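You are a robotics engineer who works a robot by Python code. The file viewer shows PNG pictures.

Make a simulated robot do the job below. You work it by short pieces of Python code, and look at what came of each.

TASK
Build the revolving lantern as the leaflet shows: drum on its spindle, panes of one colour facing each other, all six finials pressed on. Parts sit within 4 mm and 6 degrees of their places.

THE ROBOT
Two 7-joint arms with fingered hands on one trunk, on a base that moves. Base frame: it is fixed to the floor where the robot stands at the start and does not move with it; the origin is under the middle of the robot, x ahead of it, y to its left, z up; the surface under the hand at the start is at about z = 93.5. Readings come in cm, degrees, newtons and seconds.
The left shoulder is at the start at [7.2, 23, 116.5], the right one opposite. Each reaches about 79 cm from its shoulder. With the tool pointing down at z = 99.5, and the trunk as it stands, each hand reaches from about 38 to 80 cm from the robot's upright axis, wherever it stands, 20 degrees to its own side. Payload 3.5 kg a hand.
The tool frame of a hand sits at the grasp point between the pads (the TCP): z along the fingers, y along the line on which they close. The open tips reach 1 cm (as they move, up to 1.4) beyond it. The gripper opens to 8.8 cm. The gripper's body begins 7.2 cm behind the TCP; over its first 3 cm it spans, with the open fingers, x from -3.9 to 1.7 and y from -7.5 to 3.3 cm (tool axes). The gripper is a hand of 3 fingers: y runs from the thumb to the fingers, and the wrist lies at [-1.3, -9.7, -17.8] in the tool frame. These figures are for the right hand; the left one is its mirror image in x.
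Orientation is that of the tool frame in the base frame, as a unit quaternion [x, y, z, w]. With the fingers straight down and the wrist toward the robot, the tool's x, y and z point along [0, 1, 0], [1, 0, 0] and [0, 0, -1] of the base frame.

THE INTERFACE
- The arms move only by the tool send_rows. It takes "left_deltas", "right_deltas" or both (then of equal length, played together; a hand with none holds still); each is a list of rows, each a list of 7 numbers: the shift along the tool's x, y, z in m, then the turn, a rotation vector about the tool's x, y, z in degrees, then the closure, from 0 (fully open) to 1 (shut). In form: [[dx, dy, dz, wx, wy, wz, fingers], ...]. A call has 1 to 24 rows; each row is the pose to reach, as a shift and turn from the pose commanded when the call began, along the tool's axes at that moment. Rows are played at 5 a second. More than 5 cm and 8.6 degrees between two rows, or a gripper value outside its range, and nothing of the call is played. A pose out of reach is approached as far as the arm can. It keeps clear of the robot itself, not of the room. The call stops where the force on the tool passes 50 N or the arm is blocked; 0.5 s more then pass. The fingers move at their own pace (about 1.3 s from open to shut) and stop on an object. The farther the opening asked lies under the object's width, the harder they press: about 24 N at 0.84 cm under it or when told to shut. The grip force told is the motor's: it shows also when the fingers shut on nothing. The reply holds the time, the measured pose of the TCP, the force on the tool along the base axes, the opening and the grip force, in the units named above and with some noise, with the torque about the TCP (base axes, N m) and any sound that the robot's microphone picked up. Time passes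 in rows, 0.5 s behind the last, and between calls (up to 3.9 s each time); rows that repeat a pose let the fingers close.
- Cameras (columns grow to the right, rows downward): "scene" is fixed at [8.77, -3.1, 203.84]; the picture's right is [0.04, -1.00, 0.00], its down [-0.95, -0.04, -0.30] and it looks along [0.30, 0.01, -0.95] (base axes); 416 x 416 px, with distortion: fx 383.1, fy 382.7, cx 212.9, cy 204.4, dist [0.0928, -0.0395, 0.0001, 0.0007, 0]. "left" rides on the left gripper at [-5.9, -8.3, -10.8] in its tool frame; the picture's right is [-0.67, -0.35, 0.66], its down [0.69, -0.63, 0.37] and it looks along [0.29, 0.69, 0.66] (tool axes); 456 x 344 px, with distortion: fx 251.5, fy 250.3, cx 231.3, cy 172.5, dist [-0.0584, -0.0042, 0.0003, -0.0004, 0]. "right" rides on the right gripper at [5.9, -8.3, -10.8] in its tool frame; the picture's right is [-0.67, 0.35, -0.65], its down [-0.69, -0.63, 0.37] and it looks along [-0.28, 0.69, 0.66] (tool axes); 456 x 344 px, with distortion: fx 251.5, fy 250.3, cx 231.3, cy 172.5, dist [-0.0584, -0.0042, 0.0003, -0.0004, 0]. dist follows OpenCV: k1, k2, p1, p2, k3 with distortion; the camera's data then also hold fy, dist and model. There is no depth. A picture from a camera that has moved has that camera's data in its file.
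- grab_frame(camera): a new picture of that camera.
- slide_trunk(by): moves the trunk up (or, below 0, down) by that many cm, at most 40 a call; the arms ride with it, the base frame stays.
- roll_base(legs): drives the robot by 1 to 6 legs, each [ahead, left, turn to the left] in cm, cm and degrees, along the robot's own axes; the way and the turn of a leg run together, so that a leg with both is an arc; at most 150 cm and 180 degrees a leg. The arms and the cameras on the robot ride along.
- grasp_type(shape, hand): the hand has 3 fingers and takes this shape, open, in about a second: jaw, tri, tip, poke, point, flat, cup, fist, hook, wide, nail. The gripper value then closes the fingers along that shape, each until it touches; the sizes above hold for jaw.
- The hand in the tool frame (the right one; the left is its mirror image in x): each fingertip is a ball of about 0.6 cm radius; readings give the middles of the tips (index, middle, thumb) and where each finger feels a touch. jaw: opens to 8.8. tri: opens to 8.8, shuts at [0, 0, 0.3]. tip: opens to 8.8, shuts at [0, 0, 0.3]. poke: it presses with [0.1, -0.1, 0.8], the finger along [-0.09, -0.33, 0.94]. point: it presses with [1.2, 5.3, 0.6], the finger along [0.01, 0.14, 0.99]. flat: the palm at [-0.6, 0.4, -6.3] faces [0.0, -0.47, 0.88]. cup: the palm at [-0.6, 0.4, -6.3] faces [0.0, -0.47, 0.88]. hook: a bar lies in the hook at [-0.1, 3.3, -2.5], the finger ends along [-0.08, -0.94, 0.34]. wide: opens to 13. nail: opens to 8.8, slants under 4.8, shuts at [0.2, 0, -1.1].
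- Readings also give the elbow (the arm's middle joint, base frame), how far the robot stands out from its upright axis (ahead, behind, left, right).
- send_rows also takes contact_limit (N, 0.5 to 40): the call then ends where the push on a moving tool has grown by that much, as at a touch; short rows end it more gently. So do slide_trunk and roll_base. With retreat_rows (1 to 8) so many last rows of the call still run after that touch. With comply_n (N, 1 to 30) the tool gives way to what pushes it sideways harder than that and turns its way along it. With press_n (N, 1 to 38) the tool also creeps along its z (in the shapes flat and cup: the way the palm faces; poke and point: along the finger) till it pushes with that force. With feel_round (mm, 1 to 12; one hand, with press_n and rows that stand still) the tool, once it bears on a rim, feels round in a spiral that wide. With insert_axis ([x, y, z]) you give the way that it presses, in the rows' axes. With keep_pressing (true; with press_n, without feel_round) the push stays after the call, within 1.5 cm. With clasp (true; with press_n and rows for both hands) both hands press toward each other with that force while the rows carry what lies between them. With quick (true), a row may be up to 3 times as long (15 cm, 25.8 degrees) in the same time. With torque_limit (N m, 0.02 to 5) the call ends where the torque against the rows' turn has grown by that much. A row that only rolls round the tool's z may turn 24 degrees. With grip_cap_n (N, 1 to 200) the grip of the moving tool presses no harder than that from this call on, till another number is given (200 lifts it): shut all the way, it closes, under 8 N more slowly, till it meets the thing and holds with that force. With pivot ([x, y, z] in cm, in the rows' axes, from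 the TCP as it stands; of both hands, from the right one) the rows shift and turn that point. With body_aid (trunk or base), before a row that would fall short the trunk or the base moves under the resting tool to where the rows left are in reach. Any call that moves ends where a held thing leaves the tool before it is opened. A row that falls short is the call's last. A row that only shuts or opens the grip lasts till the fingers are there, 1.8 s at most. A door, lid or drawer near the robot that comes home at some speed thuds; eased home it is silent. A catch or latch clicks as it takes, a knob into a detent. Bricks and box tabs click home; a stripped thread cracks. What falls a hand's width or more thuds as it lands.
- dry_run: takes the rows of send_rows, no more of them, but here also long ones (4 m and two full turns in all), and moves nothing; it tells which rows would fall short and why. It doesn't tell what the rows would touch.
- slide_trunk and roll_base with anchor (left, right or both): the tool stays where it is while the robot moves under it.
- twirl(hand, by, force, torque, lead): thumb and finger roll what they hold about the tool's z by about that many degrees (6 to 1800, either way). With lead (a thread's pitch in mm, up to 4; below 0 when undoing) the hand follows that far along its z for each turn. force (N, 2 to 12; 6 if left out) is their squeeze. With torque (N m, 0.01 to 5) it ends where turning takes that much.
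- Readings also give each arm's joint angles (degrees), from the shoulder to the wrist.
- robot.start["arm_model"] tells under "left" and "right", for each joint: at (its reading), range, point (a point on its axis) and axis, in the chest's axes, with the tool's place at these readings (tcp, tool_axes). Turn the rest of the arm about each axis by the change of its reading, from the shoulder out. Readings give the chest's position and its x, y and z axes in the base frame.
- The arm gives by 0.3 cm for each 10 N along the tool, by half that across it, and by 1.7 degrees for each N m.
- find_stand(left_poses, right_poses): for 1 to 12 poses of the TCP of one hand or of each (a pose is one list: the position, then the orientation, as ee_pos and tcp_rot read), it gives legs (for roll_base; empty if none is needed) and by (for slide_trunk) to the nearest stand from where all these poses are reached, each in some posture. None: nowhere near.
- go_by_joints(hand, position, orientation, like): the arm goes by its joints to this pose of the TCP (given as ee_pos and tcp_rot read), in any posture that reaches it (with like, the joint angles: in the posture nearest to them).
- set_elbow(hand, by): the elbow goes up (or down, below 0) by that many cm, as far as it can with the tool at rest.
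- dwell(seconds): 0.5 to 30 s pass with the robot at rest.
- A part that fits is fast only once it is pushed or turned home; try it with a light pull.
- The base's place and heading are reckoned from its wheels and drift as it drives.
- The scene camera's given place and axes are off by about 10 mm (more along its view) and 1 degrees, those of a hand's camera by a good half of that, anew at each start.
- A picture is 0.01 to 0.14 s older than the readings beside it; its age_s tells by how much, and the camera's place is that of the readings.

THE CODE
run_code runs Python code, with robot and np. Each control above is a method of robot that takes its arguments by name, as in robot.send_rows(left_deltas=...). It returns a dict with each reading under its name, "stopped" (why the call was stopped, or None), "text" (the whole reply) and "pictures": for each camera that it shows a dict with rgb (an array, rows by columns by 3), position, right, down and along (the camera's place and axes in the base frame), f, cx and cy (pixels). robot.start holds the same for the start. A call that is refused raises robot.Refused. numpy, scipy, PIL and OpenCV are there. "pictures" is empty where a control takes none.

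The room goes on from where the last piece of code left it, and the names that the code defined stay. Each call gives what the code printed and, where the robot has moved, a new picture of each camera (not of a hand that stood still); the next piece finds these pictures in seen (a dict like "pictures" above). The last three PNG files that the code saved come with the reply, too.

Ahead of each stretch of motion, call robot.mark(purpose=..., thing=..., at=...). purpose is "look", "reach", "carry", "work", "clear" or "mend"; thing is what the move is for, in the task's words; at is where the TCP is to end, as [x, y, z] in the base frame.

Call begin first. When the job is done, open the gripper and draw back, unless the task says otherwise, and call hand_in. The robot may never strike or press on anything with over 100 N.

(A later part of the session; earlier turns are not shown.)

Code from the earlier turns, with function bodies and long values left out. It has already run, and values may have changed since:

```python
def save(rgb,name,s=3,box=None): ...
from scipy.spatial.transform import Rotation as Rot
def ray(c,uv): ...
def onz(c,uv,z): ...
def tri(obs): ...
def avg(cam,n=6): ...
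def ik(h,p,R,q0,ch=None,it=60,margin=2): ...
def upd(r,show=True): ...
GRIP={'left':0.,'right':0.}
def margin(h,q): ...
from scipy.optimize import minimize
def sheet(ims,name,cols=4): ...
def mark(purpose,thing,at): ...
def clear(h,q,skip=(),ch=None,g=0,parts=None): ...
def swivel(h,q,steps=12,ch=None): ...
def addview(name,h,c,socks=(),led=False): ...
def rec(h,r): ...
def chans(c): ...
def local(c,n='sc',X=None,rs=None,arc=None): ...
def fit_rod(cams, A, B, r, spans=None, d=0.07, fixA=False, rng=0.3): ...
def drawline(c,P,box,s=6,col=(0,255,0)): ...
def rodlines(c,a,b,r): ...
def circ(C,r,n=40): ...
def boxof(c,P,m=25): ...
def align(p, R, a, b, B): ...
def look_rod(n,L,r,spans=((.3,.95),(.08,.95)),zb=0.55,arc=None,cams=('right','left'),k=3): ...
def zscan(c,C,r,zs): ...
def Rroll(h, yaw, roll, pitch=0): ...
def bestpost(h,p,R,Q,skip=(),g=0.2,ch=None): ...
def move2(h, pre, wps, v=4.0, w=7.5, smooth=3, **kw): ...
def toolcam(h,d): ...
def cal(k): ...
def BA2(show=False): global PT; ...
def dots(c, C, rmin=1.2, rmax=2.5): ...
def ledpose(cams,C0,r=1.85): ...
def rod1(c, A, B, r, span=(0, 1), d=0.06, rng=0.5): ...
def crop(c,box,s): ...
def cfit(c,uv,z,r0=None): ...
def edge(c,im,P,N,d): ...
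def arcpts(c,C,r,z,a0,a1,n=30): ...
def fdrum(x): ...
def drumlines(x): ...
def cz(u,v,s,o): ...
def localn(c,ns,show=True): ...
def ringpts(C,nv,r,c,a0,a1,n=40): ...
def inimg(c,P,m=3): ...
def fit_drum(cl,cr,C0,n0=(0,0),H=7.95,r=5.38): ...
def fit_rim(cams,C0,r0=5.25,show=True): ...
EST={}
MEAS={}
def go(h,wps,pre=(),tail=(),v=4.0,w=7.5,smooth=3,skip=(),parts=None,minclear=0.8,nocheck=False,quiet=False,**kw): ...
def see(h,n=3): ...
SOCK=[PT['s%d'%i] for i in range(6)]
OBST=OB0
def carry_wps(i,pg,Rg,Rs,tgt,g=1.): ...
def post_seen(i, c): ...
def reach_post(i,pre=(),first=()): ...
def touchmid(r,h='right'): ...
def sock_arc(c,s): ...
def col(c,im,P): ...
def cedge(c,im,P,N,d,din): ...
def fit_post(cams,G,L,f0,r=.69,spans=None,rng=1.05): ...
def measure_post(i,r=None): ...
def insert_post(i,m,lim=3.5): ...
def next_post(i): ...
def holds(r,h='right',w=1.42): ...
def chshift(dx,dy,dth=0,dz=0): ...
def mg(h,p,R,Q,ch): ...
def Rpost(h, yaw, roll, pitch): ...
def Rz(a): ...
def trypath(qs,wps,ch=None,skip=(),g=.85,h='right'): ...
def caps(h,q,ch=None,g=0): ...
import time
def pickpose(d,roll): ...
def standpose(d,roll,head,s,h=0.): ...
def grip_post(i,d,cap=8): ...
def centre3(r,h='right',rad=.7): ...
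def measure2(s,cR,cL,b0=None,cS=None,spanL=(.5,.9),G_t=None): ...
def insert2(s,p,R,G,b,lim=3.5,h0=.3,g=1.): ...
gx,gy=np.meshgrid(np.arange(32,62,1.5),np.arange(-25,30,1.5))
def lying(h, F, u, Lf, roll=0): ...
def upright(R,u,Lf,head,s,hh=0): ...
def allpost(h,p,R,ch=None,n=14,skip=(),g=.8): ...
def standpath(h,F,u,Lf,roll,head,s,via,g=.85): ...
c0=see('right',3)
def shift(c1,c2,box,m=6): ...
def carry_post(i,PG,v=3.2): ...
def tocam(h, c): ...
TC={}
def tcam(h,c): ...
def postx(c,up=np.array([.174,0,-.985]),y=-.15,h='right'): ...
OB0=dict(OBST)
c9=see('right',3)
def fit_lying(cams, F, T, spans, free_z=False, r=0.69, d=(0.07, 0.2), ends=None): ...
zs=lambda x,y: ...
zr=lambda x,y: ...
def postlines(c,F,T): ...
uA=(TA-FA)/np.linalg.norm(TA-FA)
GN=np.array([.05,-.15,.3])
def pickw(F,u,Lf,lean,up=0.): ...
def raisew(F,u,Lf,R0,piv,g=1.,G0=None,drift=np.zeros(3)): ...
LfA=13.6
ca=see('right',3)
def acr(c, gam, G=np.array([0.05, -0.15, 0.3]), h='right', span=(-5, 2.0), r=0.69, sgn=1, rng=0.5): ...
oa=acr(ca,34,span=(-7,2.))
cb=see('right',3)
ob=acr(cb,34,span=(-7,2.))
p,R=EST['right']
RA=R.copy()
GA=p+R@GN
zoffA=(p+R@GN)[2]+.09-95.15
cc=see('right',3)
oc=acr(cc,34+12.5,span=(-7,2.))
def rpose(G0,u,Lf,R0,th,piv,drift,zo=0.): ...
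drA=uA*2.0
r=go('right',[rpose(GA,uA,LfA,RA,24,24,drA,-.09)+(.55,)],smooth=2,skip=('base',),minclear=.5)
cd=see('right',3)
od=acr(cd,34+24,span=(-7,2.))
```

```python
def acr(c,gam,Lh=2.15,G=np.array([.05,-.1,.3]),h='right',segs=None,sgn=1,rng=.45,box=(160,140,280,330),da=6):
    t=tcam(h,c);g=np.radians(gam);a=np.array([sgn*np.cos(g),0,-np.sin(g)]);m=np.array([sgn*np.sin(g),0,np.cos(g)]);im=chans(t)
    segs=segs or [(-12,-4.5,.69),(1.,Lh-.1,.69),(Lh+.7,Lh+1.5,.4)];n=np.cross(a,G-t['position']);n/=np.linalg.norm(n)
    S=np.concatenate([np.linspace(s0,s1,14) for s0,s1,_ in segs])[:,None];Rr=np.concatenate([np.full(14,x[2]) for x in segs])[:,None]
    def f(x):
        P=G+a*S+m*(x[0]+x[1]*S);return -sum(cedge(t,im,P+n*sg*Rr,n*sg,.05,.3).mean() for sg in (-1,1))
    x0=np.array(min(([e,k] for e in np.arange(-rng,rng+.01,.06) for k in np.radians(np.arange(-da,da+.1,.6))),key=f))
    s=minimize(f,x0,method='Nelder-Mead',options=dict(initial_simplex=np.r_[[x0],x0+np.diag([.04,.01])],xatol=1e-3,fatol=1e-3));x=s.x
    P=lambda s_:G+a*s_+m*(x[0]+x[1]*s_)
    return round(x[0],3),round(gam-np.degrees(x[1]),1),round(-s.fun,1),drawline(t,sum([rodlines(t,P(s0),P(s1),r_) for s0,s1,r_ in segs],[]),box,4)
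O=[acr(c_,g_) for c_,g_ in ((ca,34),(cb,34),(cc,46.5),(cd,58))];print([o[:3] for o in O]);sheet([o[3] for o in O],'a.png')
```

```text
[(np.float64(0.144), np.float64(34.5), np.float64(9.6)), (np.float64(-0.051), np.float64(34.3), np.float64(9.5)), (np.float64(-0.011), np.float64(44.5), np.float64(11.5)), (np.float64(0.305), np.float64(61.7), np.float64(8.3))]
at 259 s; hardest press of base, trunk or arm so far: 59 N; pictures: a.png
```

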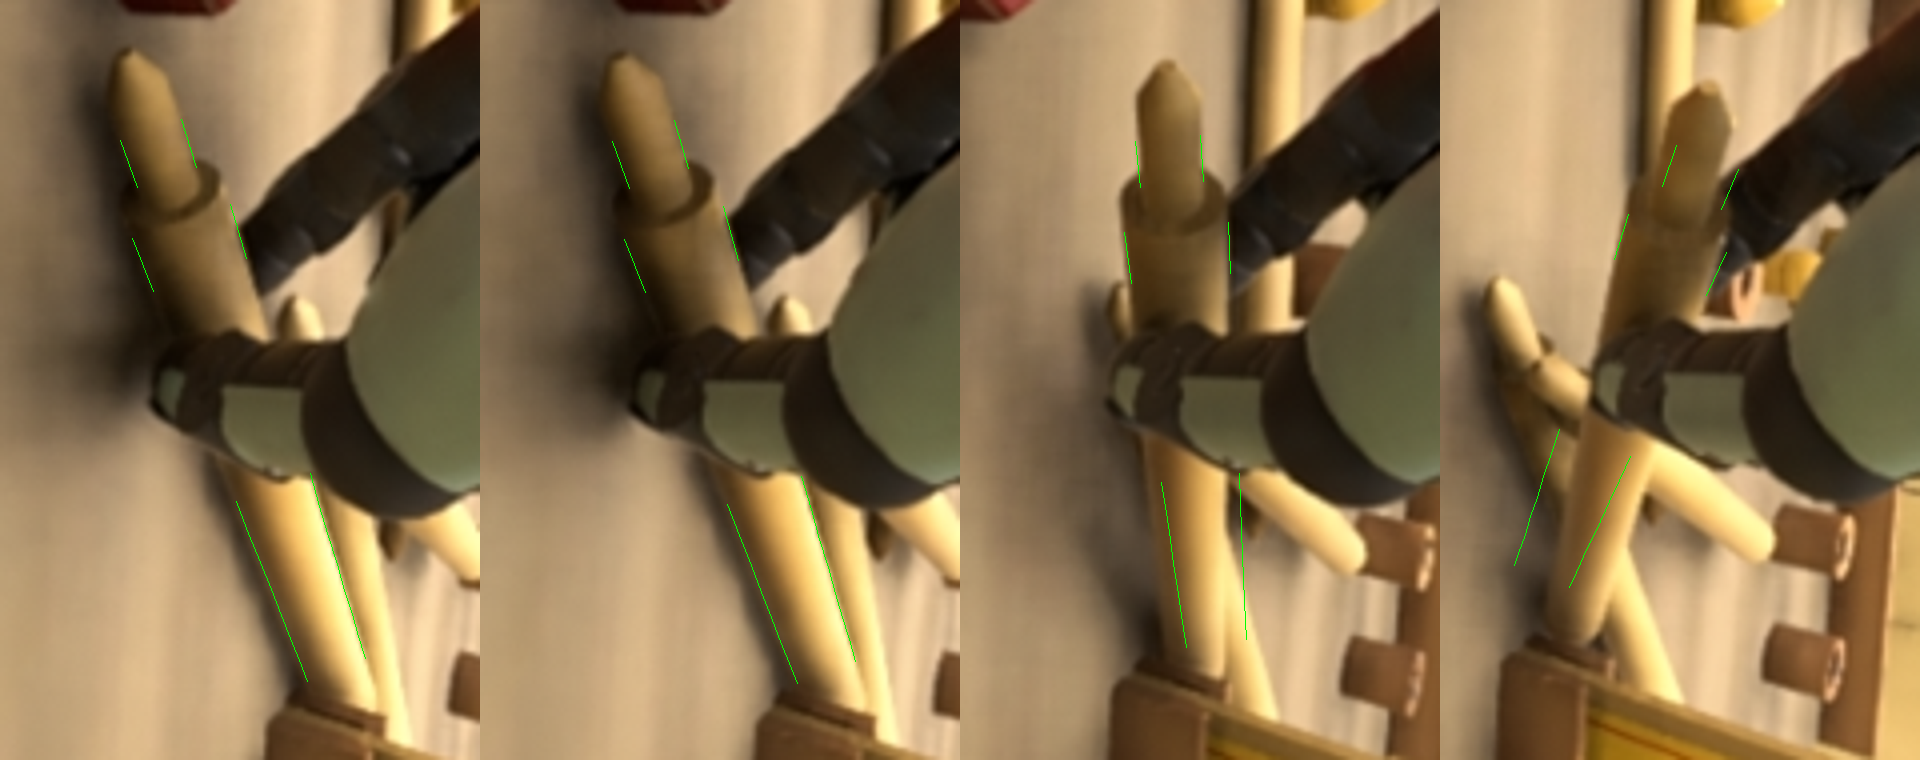

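```python
def line2(p1,p2,G=np.array([.05,-.1,.3]),h='right',sgn=1):
    t=TC[h];o=t['position'];P=[]
    for uv in (p1,p2):
        v=ray(t,uv)[0];P.append(o+v*(G[1]-o[1])/v[1])
    a=P[0]-P[1];a/=np.linalg.norm(a);gam=np.arctan2(-a[2],sgn*a[0]);m=np.array([sgn*np.sin(gam),0,np.cos(gam)])
    return 'e %.3f gamma %.1f head %.2f far %.1f'%((P[0]-G)@m,np.degrees(gam),(P[0]-G)@a,(P[1]-G)@a)
z5=lambda x,y:(160+x/5-.5,140+y/5-.5)
for a_,b_ in (((162,62),(409,800)),((178,65),(416,800)),((258,74),(291,800)),((332,100),(168,775))): print(line2(z5(*a_),z5(*b_)))
save(cd['rgb'],'a.png',7,(165,150,265,310))
```

```text
e 0.083 gamma 34.8 head 4.89 far -10.5
e -0.075 gamma 34.9 head 4.86 far -10.4
e 0.115 gamma 46.8 head 4.90 far -12.3
e 0.273 gamma 57.2 head 4.84 far -13.8
at 259 s; hardest press of base, trunk or arm so far: 59 N; pictures: a.png
```

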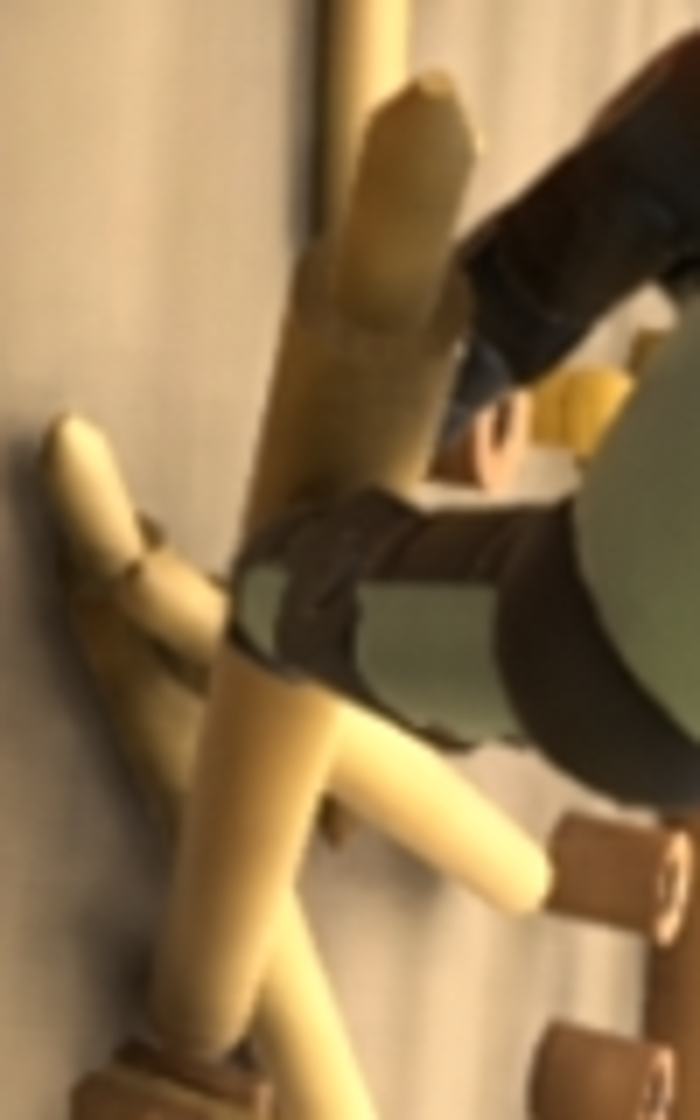

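```python
def ballring(t,P,r=.55):
    v=P-t['position'];v/=np.linalg.norm(v);a=np.cross(v,[1,0,0]);a/=np.linalg.norm(a);b=np.cross(v,a);th=np.linspace(0,2*np.pi,30)[:,None];return P+r*(a*np.cos(th)+b*np.sin(th))
def showtips(c,tips,extra=[],h='right',box=(185,175,260,260)):
    t=tcam(h,c);return drawline(t,[ballring(t,np.array(x,float)) for x in tips]+[ballring(t,np.array(x,float),.05) for x in extra],box,8)
sheet([showtips(c9,[[0.52,0.53,0.25],[-0.01,-0.58,0.16]]),showtips(c0,[[-0.01,0.91,0.32],[-0.08,-1.22,0.2]]),showtips(cd,[[0.0,1.06,0.32],[0.11,-1.1,0.32]],[[.05,-.1,.3],[.74,-.1,-.265]])],'a.png')
```

```text
at 259 s; hardest press of base, trunk or arm so far: 59 N; pictures: a.png
```

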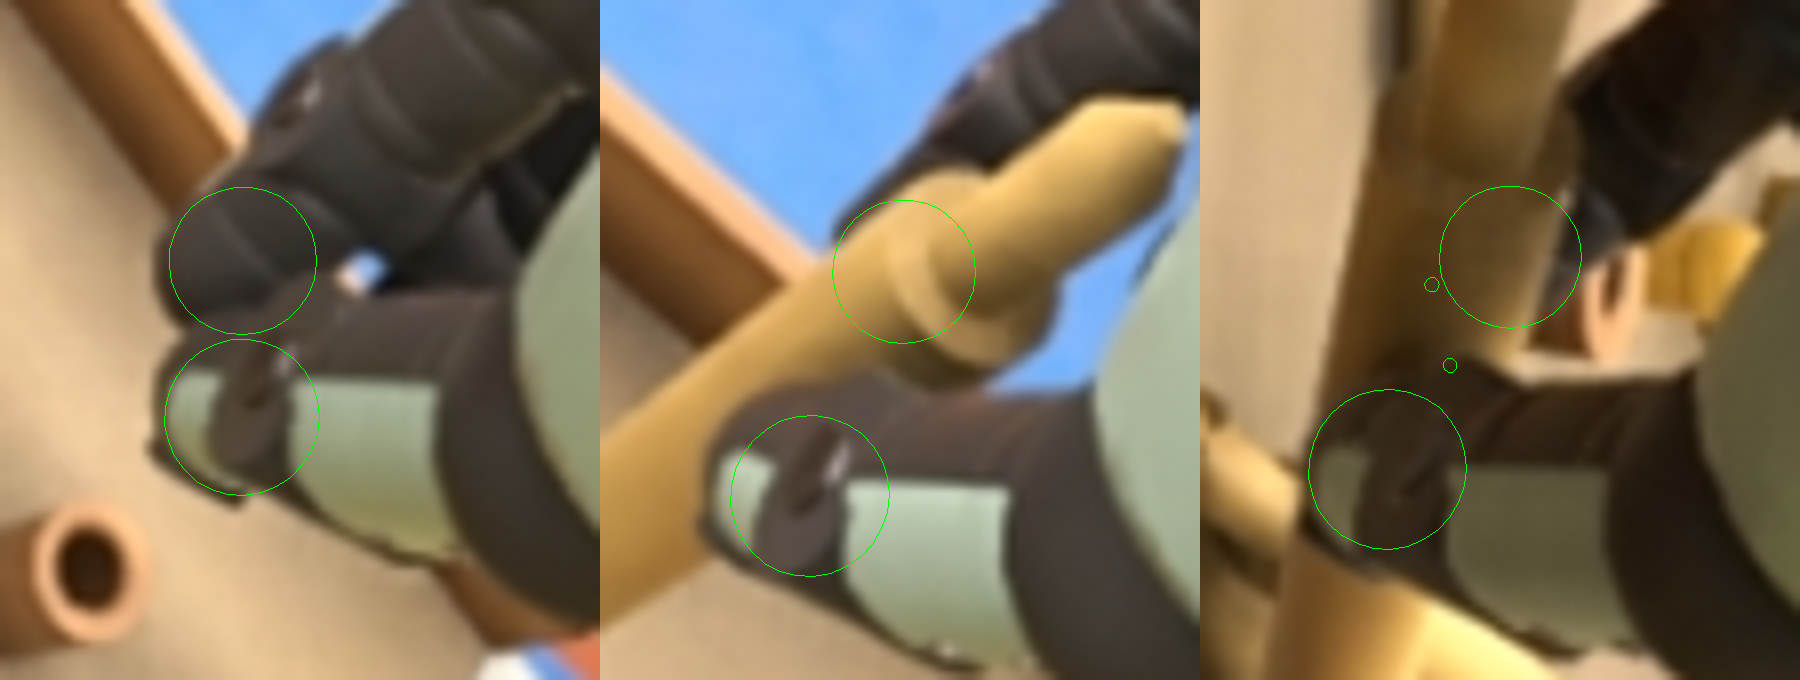

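```python
r=go('right',[rpose(GA,uA,LfA,RA,t_,24,drA,-.09)+(.6,) for t_ in (32,41,50)],w=2.2,smooth=3,skip=('base',),minclear=.5)
print(r['right_fingertips'])
ce=see('right',3);print('thumb',shift(cd,ce,(199,228,240,250)),'pin',shift(cd,ce,(214,160,234,196)))
sheet([crop(c_,(170,150,270,310),6) for c_ in (cd,ce)],'a.png')
```

```text
plan 14 rows, clear (np.float64(3.9), 'fing2', 's5') margin 8 dq 2
 t 262.6 stop: - | at [ 44.81 -12.63 105.47] err [ 0.12 -0.02 -0.04] F [0.0, -0.4, -0.2] open 0.87 gf 10.5 touch [[0.12, 0.56, 0.31], None, [0.17, -0.69, 0.27]]
[[-0.06, 1.0, 0.34], [-0.68, -0.16, -5.0], [0.13, -1.15, 0.24]]
thumb (array([ 0.38, -0.25]), 0.89) pin (array([ 0.75, -1.88]), 0.77)
at 263 s; hardest press of base, trunk or arm so far: 59 N; pictures: scene, right, a.png
```

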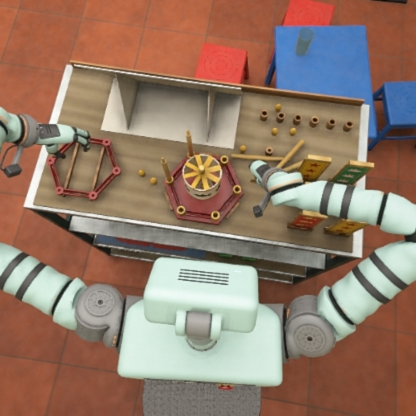

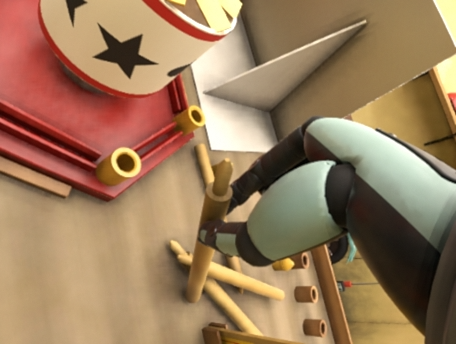

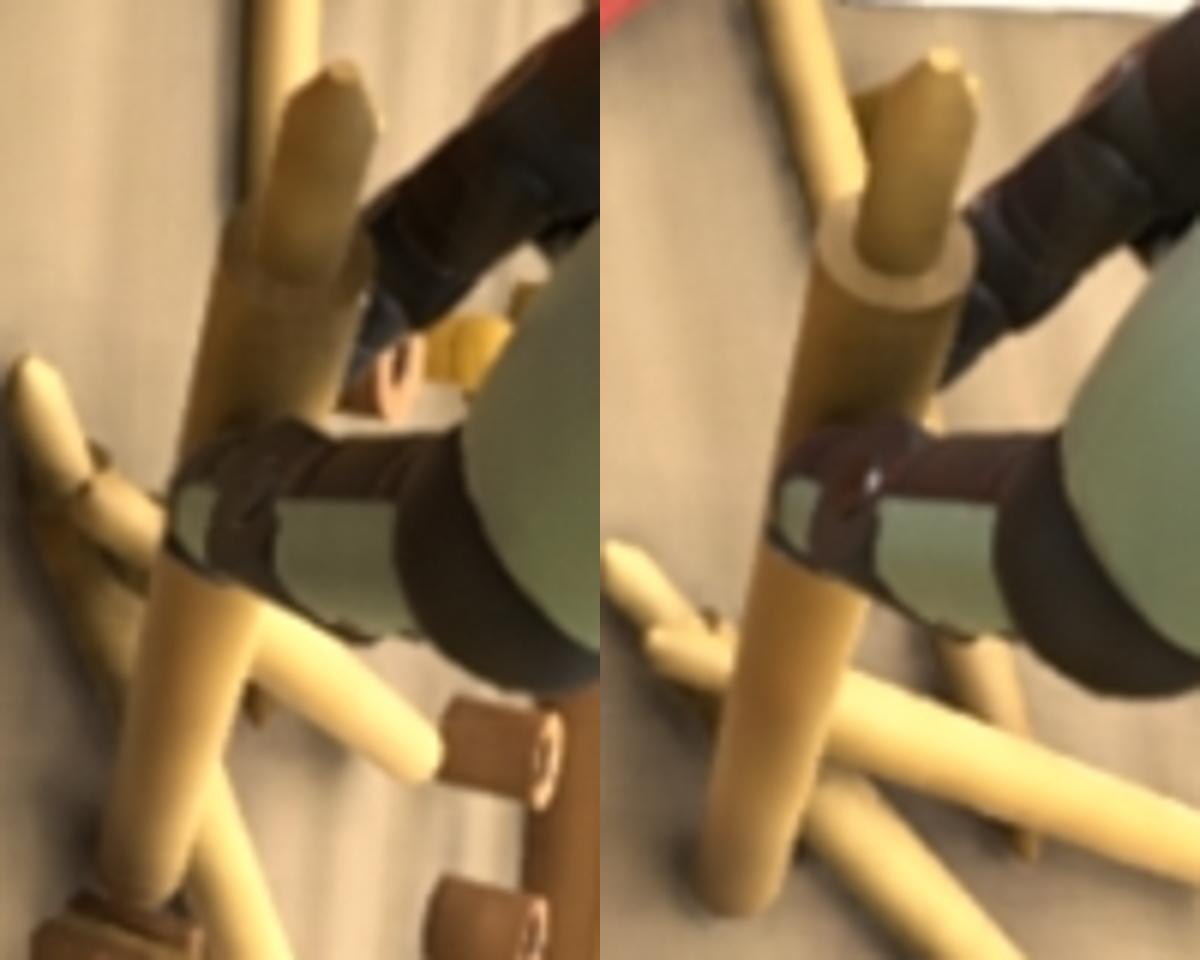

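```python
r=go('right',[rpose(GA,uA,LfA,RA,t_,24,drA,zo)+(.6,) for t_,zo in ((60,-.05),(70,.1),(80,.3),(90,.7))],w=2.2,smooth=3,skip=('base',),minclear=.5)
print(r['right_fingertips'],r['right_joint angles'])
cf=see('right',3);print('thumb',shift(ce,cf,(199,228,240,250)),'pin',shift(ce,cf,(208,180,232,204)))
sheet([crop(c_,(170,150,270,320),6) for c_ in (ce,cf)],'a.png')
```

```text
plan 21 rows, clear (np.float64(2.1), 'wrist', 'G1') margin 15 dq 3
 t 266.9 stop: stopped in row 20 (right hand): the held thing left the tool; the commanded | at [ 44.35 -12.1  108.72] err [ 0.04 -0.07 -0.26] F [-0.9, 0.3, -0.1] open 0.0 gf 4.5 touch None
  | stopped in row 20 (right hand): the held thing left the tool; the commanded pose is now the measured one
[[0.05, 0.5, 0.43], [-0.68, -0.34, -4.01], [-0.05, -0.61, 0.34]] [116.5, 84.9, -96.5, 120.3, 132.9, -43.6, 36.9]
thumb (array([ 4.38, -6.  ]), 0.46) pin (array([ 6.  , -3.12]), 0.27)
at 267 s; hardest press of base, trunk or arm so far: 59 N; pictures: scene, right, a.png
```

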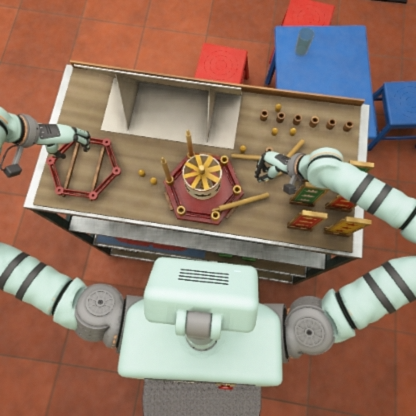

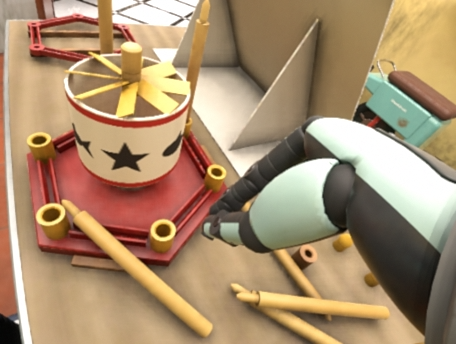

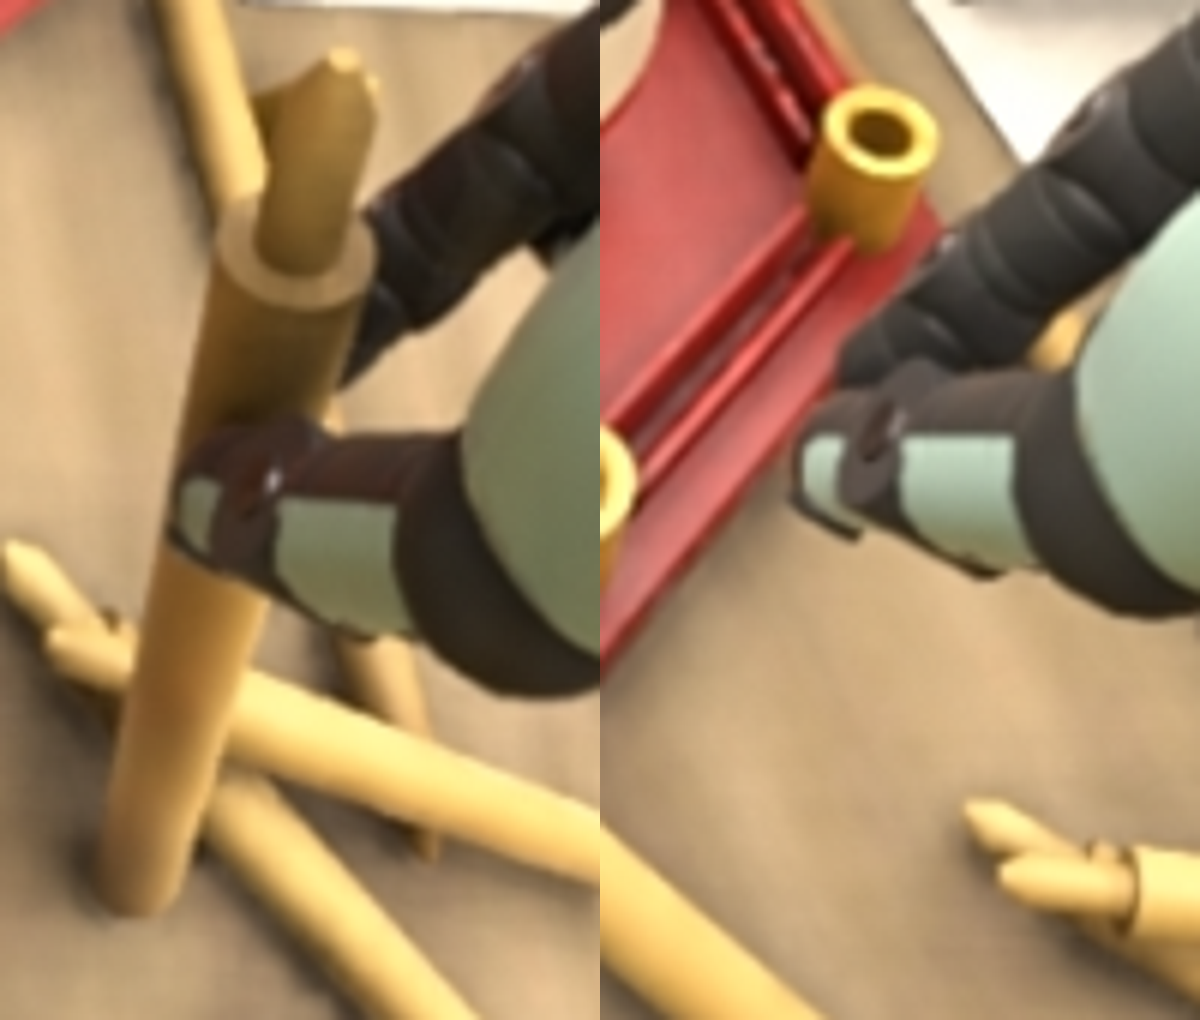

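```python
cA=see('right',4);cLA=see('left',4);cSA=dict(cal('S'));cSA['rgb']=avg('scene',4)['rgb'];PA=MEAS['right']
mark('look','post',PA[0])
r=upd(robot.grasp_type(shape='nail',hand='right'));print(r['right_opening'],r['right_fingertips'])
r=upd(robot.send_rows(right_deltas=[[0,0,0,0,0,0,.87]]));GRIP['right']=.87;print(r['right_opening'],r['right_fingertips'])
cn=see('right',4);cl=see('left',4);save(cn['rgb'],'a.png',7,(185,120,345,280));save(cl['rgb'],'b.png',8,(230,0,370,80))
```

```text
7.91 [[-0.02, 4.5, 0.27], [-0.75, -0.32, -3.83], [-0.02, -4.76, 0.15]]
1.28 [[0.25, 1.09, -1.08], [-0.75, -0.32, -3.83], [0.27, -1.35, -1.19]]
at 270 s; hardest press of base, trunk or arm so far: 59 N; pictures: scene, right, a.png, b.png
```

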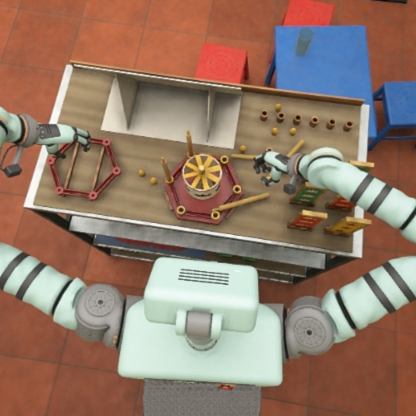

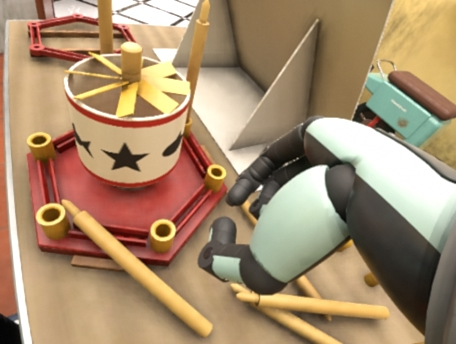

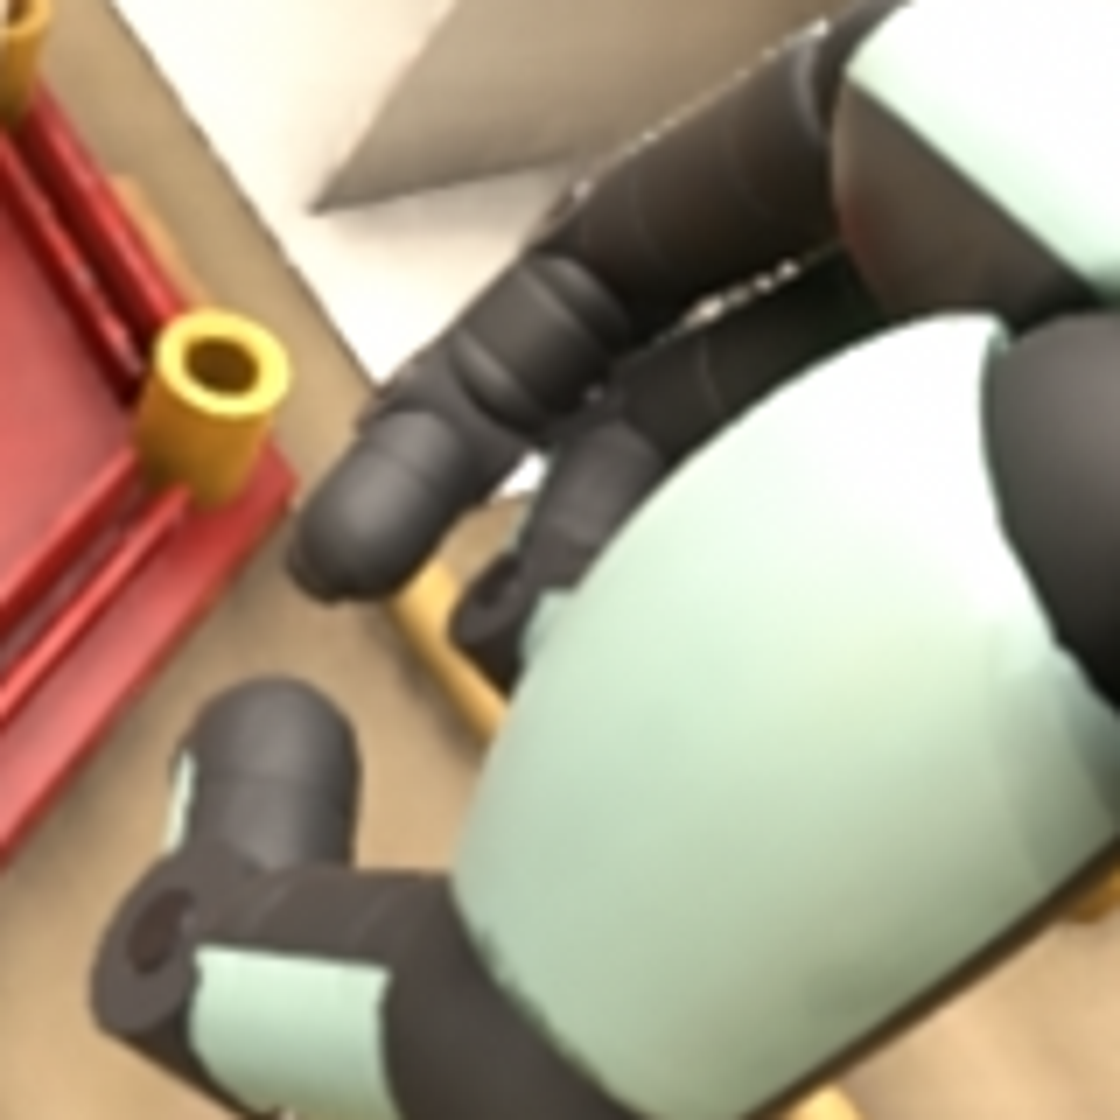

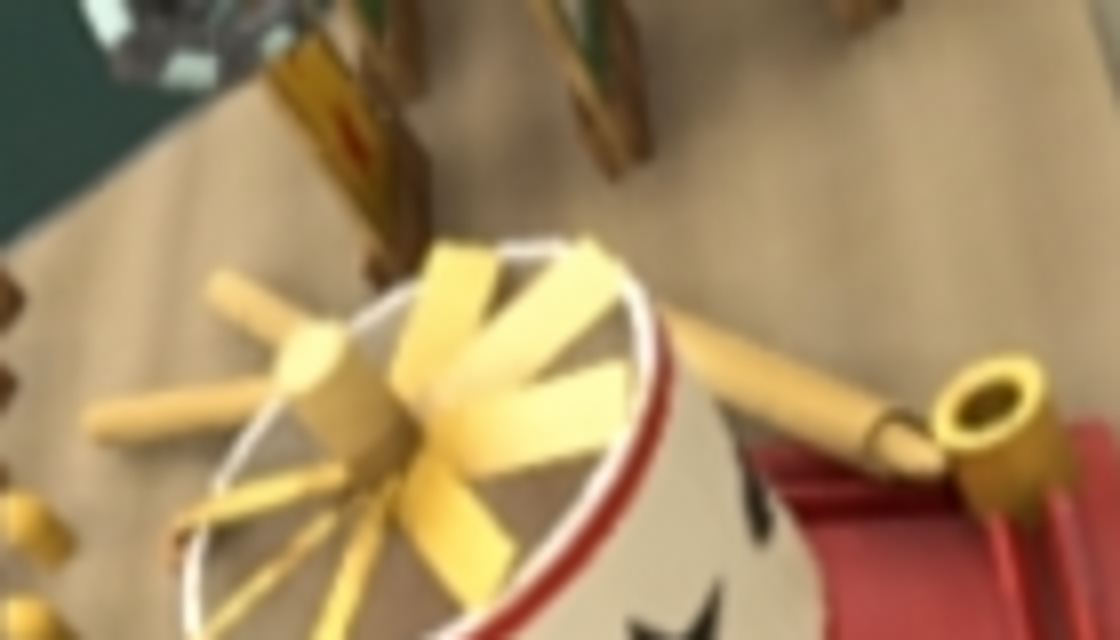

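```python
r=upd(robot.grasp_type(shape='hook',hand='right'));print(r['right_opening'],r['right_fingertips']);ch0=see('right',3);cs0=avg('scene',3)
r=upd(robot.send_rows(right_deltas=[[0,0,0,0,0,0,.5]]));print(r['right_opening'],r['right_fingertips']);ch1=see('right',3)
r=upd(robot.send_rows(right_deltas=[[0,0,0,0,0,0,1.]]));GRIP['right']=1.;print(r['right_opening'],r['right_grip_force'],r['right_fingertips'],r.get('right_touch'));ch2=see('right',3)
sheet([crop(c_,(190,60,400,300),3) for c_ in (ch0,ch1,ch2)],'a.png')
```

```text
4.01 [[0.72, 2.97, -1.29], [-0.89, 3.13, -0.72], [4.12, 4.03, -3.48]]
2.0 [[0.64, 0.89, -2.74], [-0.77, 1.0, -2.34], [4.12, 4.03, -3.48]]
0.16 9.9 [[0.63, 0.32, -4.47], [-0.78, 0.2, -4.37], [3.48, 4.43, -3.63]] None
at 275 s; hardest press of base, trunk or arm so far: 59 N; pictures: scene, right, a.png
```

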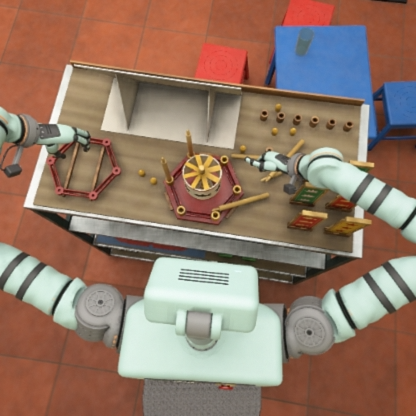

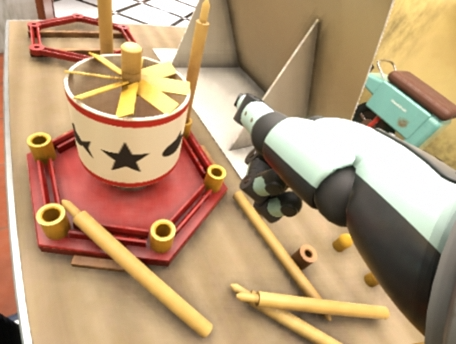

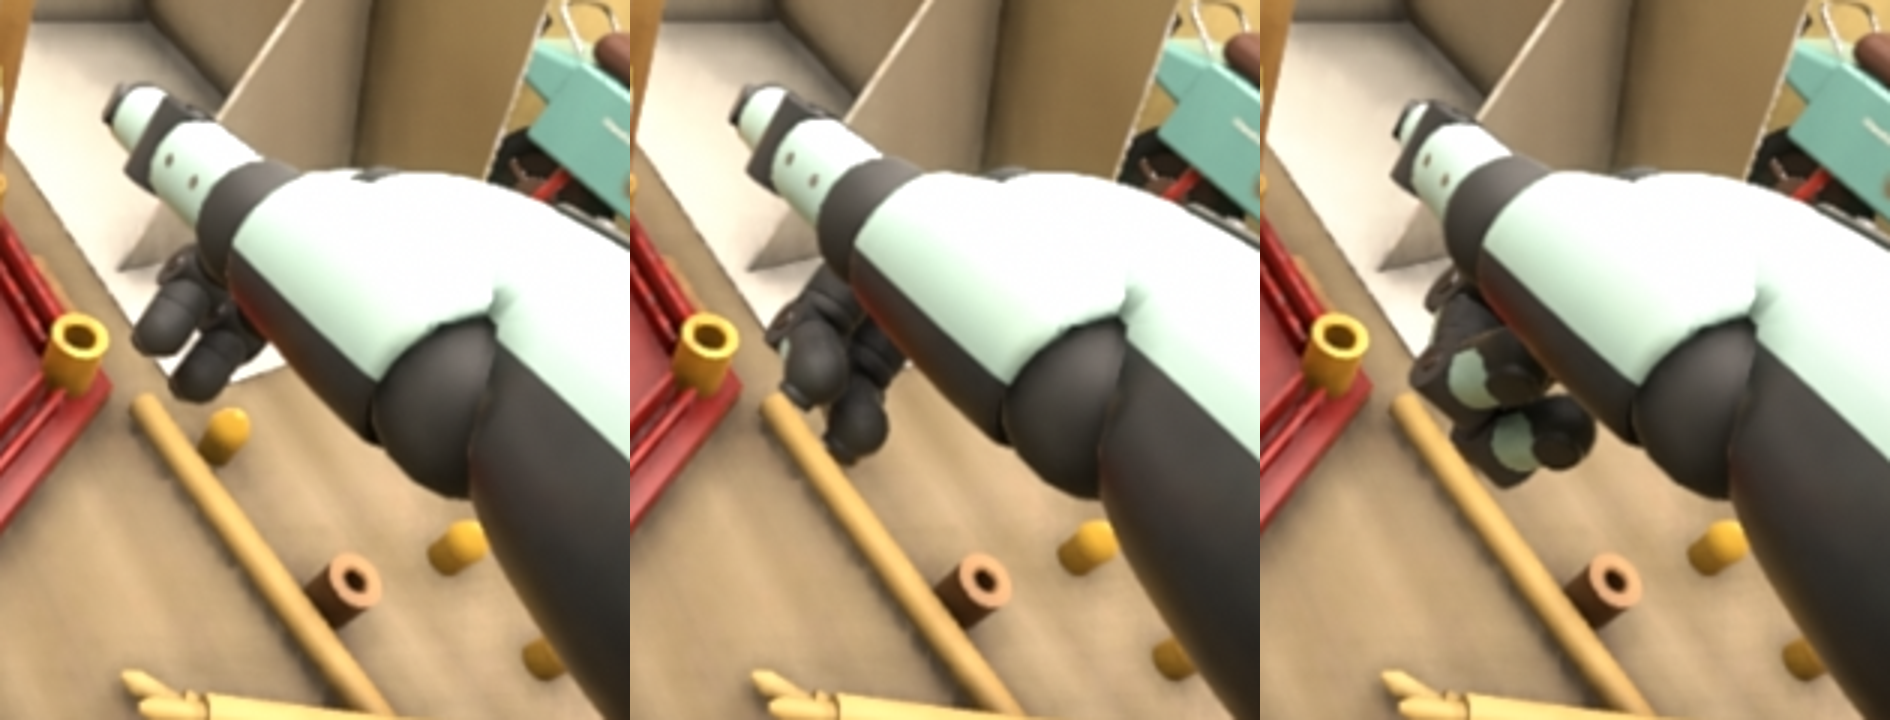

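```python
cA2,eA=localn(cA,['s4','s5','s3']);cS2,_=localn(cSA,['s3','s5','s0']);cL2,_=localn(cLA,['s3','s4'])
save(cA2['rgb'],'a.png',5,(30,180,240,344));save(cS2['rgb'],'b.png',9,(200,130,315,230))
```

```text
shifts [[0.07, 0.04], [0.06, 0.06], [0.06, 0.04]]
  shifts [[-0.01, 0.03], [-0.05, 0.03], [-0.05, 0.03]]
  shifts [[-0.04, 0.08], [-0.03, 0.12]]
at 275 s; hardest press of base, trunk or arm so far: 59 N; pictures: a.png, b.png
```

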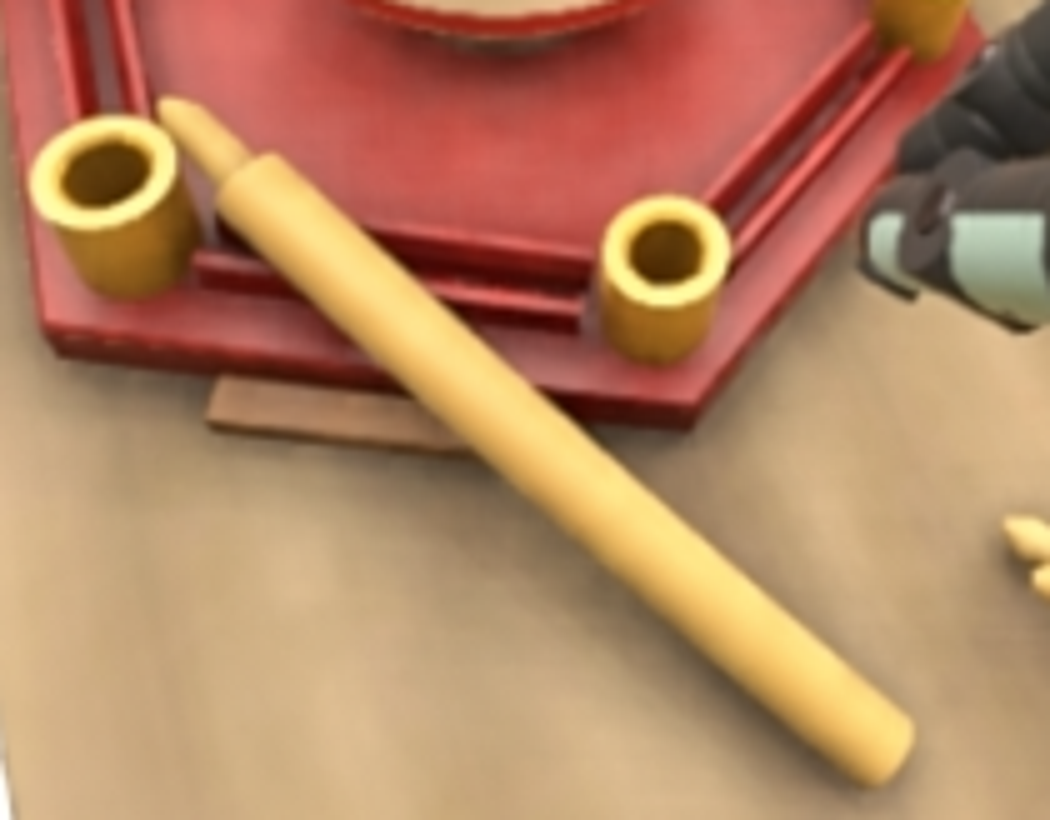

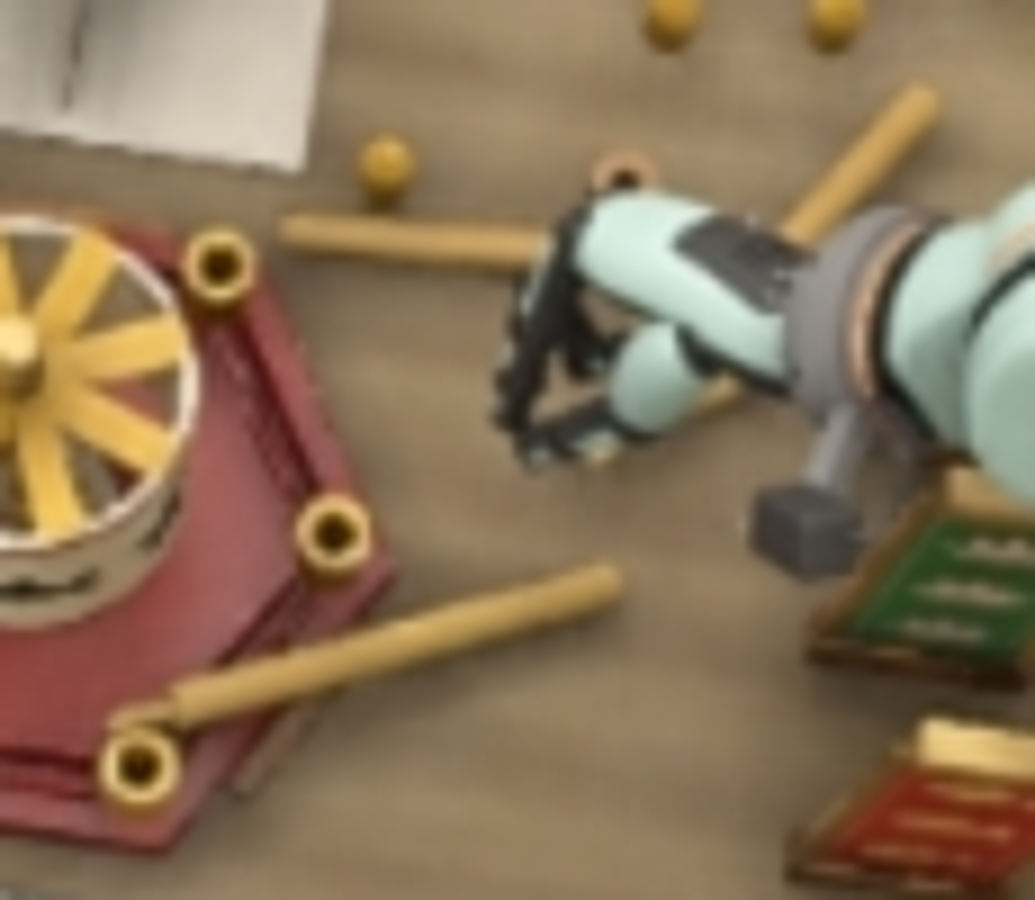

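```python
zr=lambda x,y:(30+x/5-.5,180+y/5-.5);zs=lambda x,y:(200+x/9-.5,130+y/9-.5)
TA,e_=tri([(cA2,zr(163,103)),(cS2,zs(108,722)),(cL2,(230+948/8-.5,470/8-.5))]);print(TA,e_)
FA=onz(cA2,zr(895,755),95.14)[0];print(FA,onz(cS2,zs(620,582),95.14),np.linalg.norm(TA-FA))
A_=fit_lying([cA2,cS2],FA,TA,[(.03,.85),(.03,.85)],free_z=True);print(A_)
uA=(A_[1]-A_[0])/np.linalg.norm(A_[1]-A_[0]);print(np.degrees(np.arctan2(uA[1],uA[0])),np.degrees(np.arcsin(uA[2])),A_[0]+uA*8.3)
drawline(cA2,postlines(cA2,A_[0],A_[1]),(30,180,240,344),5).save('a.png')
```

```text
[37.22 -0.07 98.77] [array([ 0.4, -0.2]), array([-0.1,  0.5]), array([-0.7,  0.1])]
[ 44.13 -16.46  95.14] [[ 44.1  -16.66  95.14]] 18.145934851182616
(array([ 44.02, -16.5 ,  95.39]), array([37.02, -0.16, 99.55]), np.float64(28.402358531646207))
113.19544087215993 13.161846801726336 [40.84 -9.07 97.28]
at 275 s; hardest press of base, trunk or arm so far: 59 N; pictures: a.png
```

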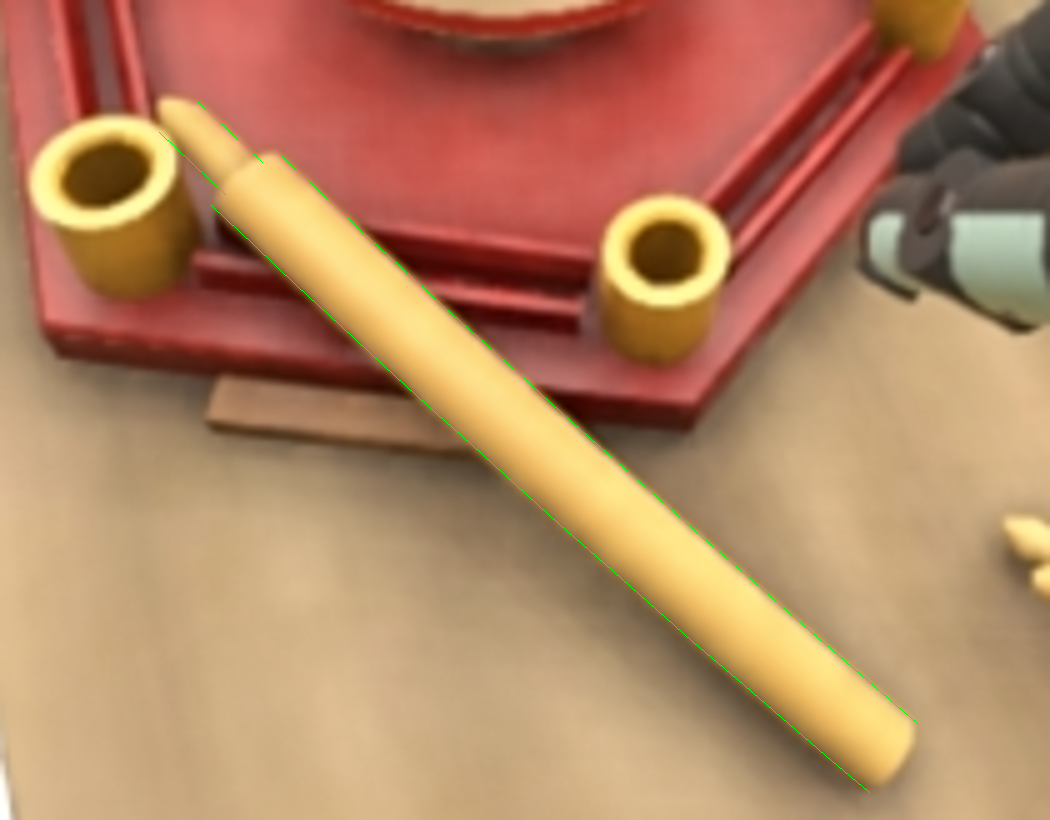

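```python
OBs=dict(OB0);OBs['table']=np.c_[gx.ravel(),gy.ravel(),gx.ravel()*0+94.45]
OBST.clear();OBST.update(OBs)
def finalpose(h,s,yaw,roll,hh=1.0,Lf=8.4):
    R=Rroll(h,yaw,roll);return SOCK[s]+[0,0,Lf+hh]-R@GN,R
def bestA(h,p,R,ch,skip=(),g=.85,q0=(120,65,-105,110,120,-30,50)):
    q,e=ik(h,p,R,np.array(q0,float),ch)
    if e>.1: return None
    o=[(min(clear(h,a,skip,ch,g)[0]*4+4,margin(h,a),-a[5]),a) for a in swivel(h,q,6,ch)];s,a=max(o,key=lambda x:x[0]);return round(s),a.round(),clear(h,a,skip,ch,g)
t0=time.time()
for dx,dy in [(0,0),(-8,4),(-15,8)]:
    ch=chshift(dx,dy)
    for s in (0,5,4,3):
        o=[]
        for roll in (40,50):
            best=None
            for yaw in (-50,-30,-10,10,30):
                b=bestA('right',*finalpose('right',s,yaw,roll,-1.5),ch,skip=('s%d'%s,'table'))
                if b and (best is None or b[0]>best[0][0]): best=(b,yaw)
            o.append((roll,best))
        print(dx,dy,'s',s,o)
print(time.time()-t0)
```

```text
0 0 s 0 [(40, ((18, array([ 121.,   63., -111.,  109.,   91.,  -18.,   90.]), (np.float64(3.4), 'fore2', 'G1')), 10)), (50, ((12, array([ 113.,   65., -102.,  120.,   46.,  -39.,  157.]), (np.float64(1.9), 'fore2', 'G1')), -10))]
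0 0 s 5 [(40, ((9, array([ 144.,   70., -138.,  131.,   31.,  -10.,  149.]), (np.float64(1.2), 'wrist', 'R1')), 10)), (50, ((3, array([  34.,  -19.,  -21.,  141.,   13., -140.,  119.]), (np.float64(1.4), 'fore1', 'edge')), -50))]
0 0 s 4 [(40, ((2, array([ 141.,   66., -129.,  136.,   28.,   -4.,  142.]), (np.float64(-0.6), 'fing', 'drum')), 30)), (50, ((0, array([ 127.,   72., -119.,  135.,  153.,    0.,   12.]), (np.float64(-0.4), 'fing', 'drum')), 30))]
0 0 s 3 [(40, ((2, array([ 139.,   47., -119.,  126.,   21.,  -11.,  165.]), (np.float64(-0.6), 'fing', 'drum')), 30)), (50, ((2, array([  44.,  -15.,  -45.,  133.,   43., -162.,  160.]), (np.float64(-0.4), 'fing', 'drum')), -30))]
-8 4 s 0 [(40, ((17, array([ 117.,   59., -112.,   88.,  144.,  -22.,   34.]), (np.float64(3.3), 'fore2', 'G1')), 10)), (50, ((9, array([104.,  61., -91., 109.,  55., -59., 162.]), (np.float64(1.2), 'thumb', 'drum')), -30))]
-8 4 s 5 [(40, ((15, array([ 85.,  69., -63., 129.,  73., -88., 155.]), (np.float64(3.6), 'fore1', 'Y2')), -30)), (50, ((13, array([  43.,   -4.,   -8.,  131.,   30., -135.,  124.]), (np.float64(2.3), 'fore1', 'edge')), -50))]
-8 4 s 4 [(40, ((8, array([ 145.,   66., -137.,  131.,   21.,  -12.,  164.]), (np.float64(0.9), 'fing', 'drum')), 10)), (50, ((9, array([ 127.,   76., -122.,  131.,   22.,  -12.,  157.]), (np.float64(1.2), 'fing', 'drum')), 10))]
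-8 4 s 3 [(40, ((2, array([ 132.,   52., -120.,  112.,  162.,   -6.,   13.]), (np.float64(-0.5), 'fing', 'drum')), 30)), (50, ((7, array([  48.,  -14.,  -37.,  122.,   29., -157.,  160.]), (np.float64(1.2), 'fing', 'drum')), -50))]
-15 8 s 0 [(40, ((13, array([ 123.,   52., -127.,   79.,  131.,  -14.,   62.]), (np.float64(2.2), 'thumb', 'drum')), -10)), (50, ((11, array([ 112.,   58., -112.,   81.,  119.,  -11.,   67.]), (np.float64(1.9), 'fore2', 'R1')), -10))]
-15 8 s 5 [(40, ((21, array([ 118.,   72., -109.,  114.,   65.,  -51.,  149.]), (np.float64(4.3), 'thumb2', 'drum')), -30)), (50, ((21, array([ 89.,  75., -76., 117.,  57., -56., 148.]), (np.float64(4.2), 'wrist', 'R1')), -30))]
-15 8 s 4 [(40, ((14, array([ 80.,  63., -56., 130.,  75., -98., 158.]), (np.float64(3.4), 'fing2', 'drum')), -30)), (50, ((16, array([ 119.,   77., -112.,  127.,   40.,  -31.,  156.]), (np.float64(2.9), 'fing', 'drum')), -10))]
-15 8 s 3 [(40, ((7, array([  55.,  -12.,  -20.,  112.,   32., -152.,  145.]), (np.float64(0.8), 'fing', 'drum')), -50)), (50, ((9, array([  56.,    2.,  -30.,  118.,   42., -148.,  162.]), (np.float64(1.2), 'fing', 'drum')), -50))]
27.62464213371277
at 275 s; hardest press of base, trunk or arm so far: 59 N; pictures: none, as the robot has not moved
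```

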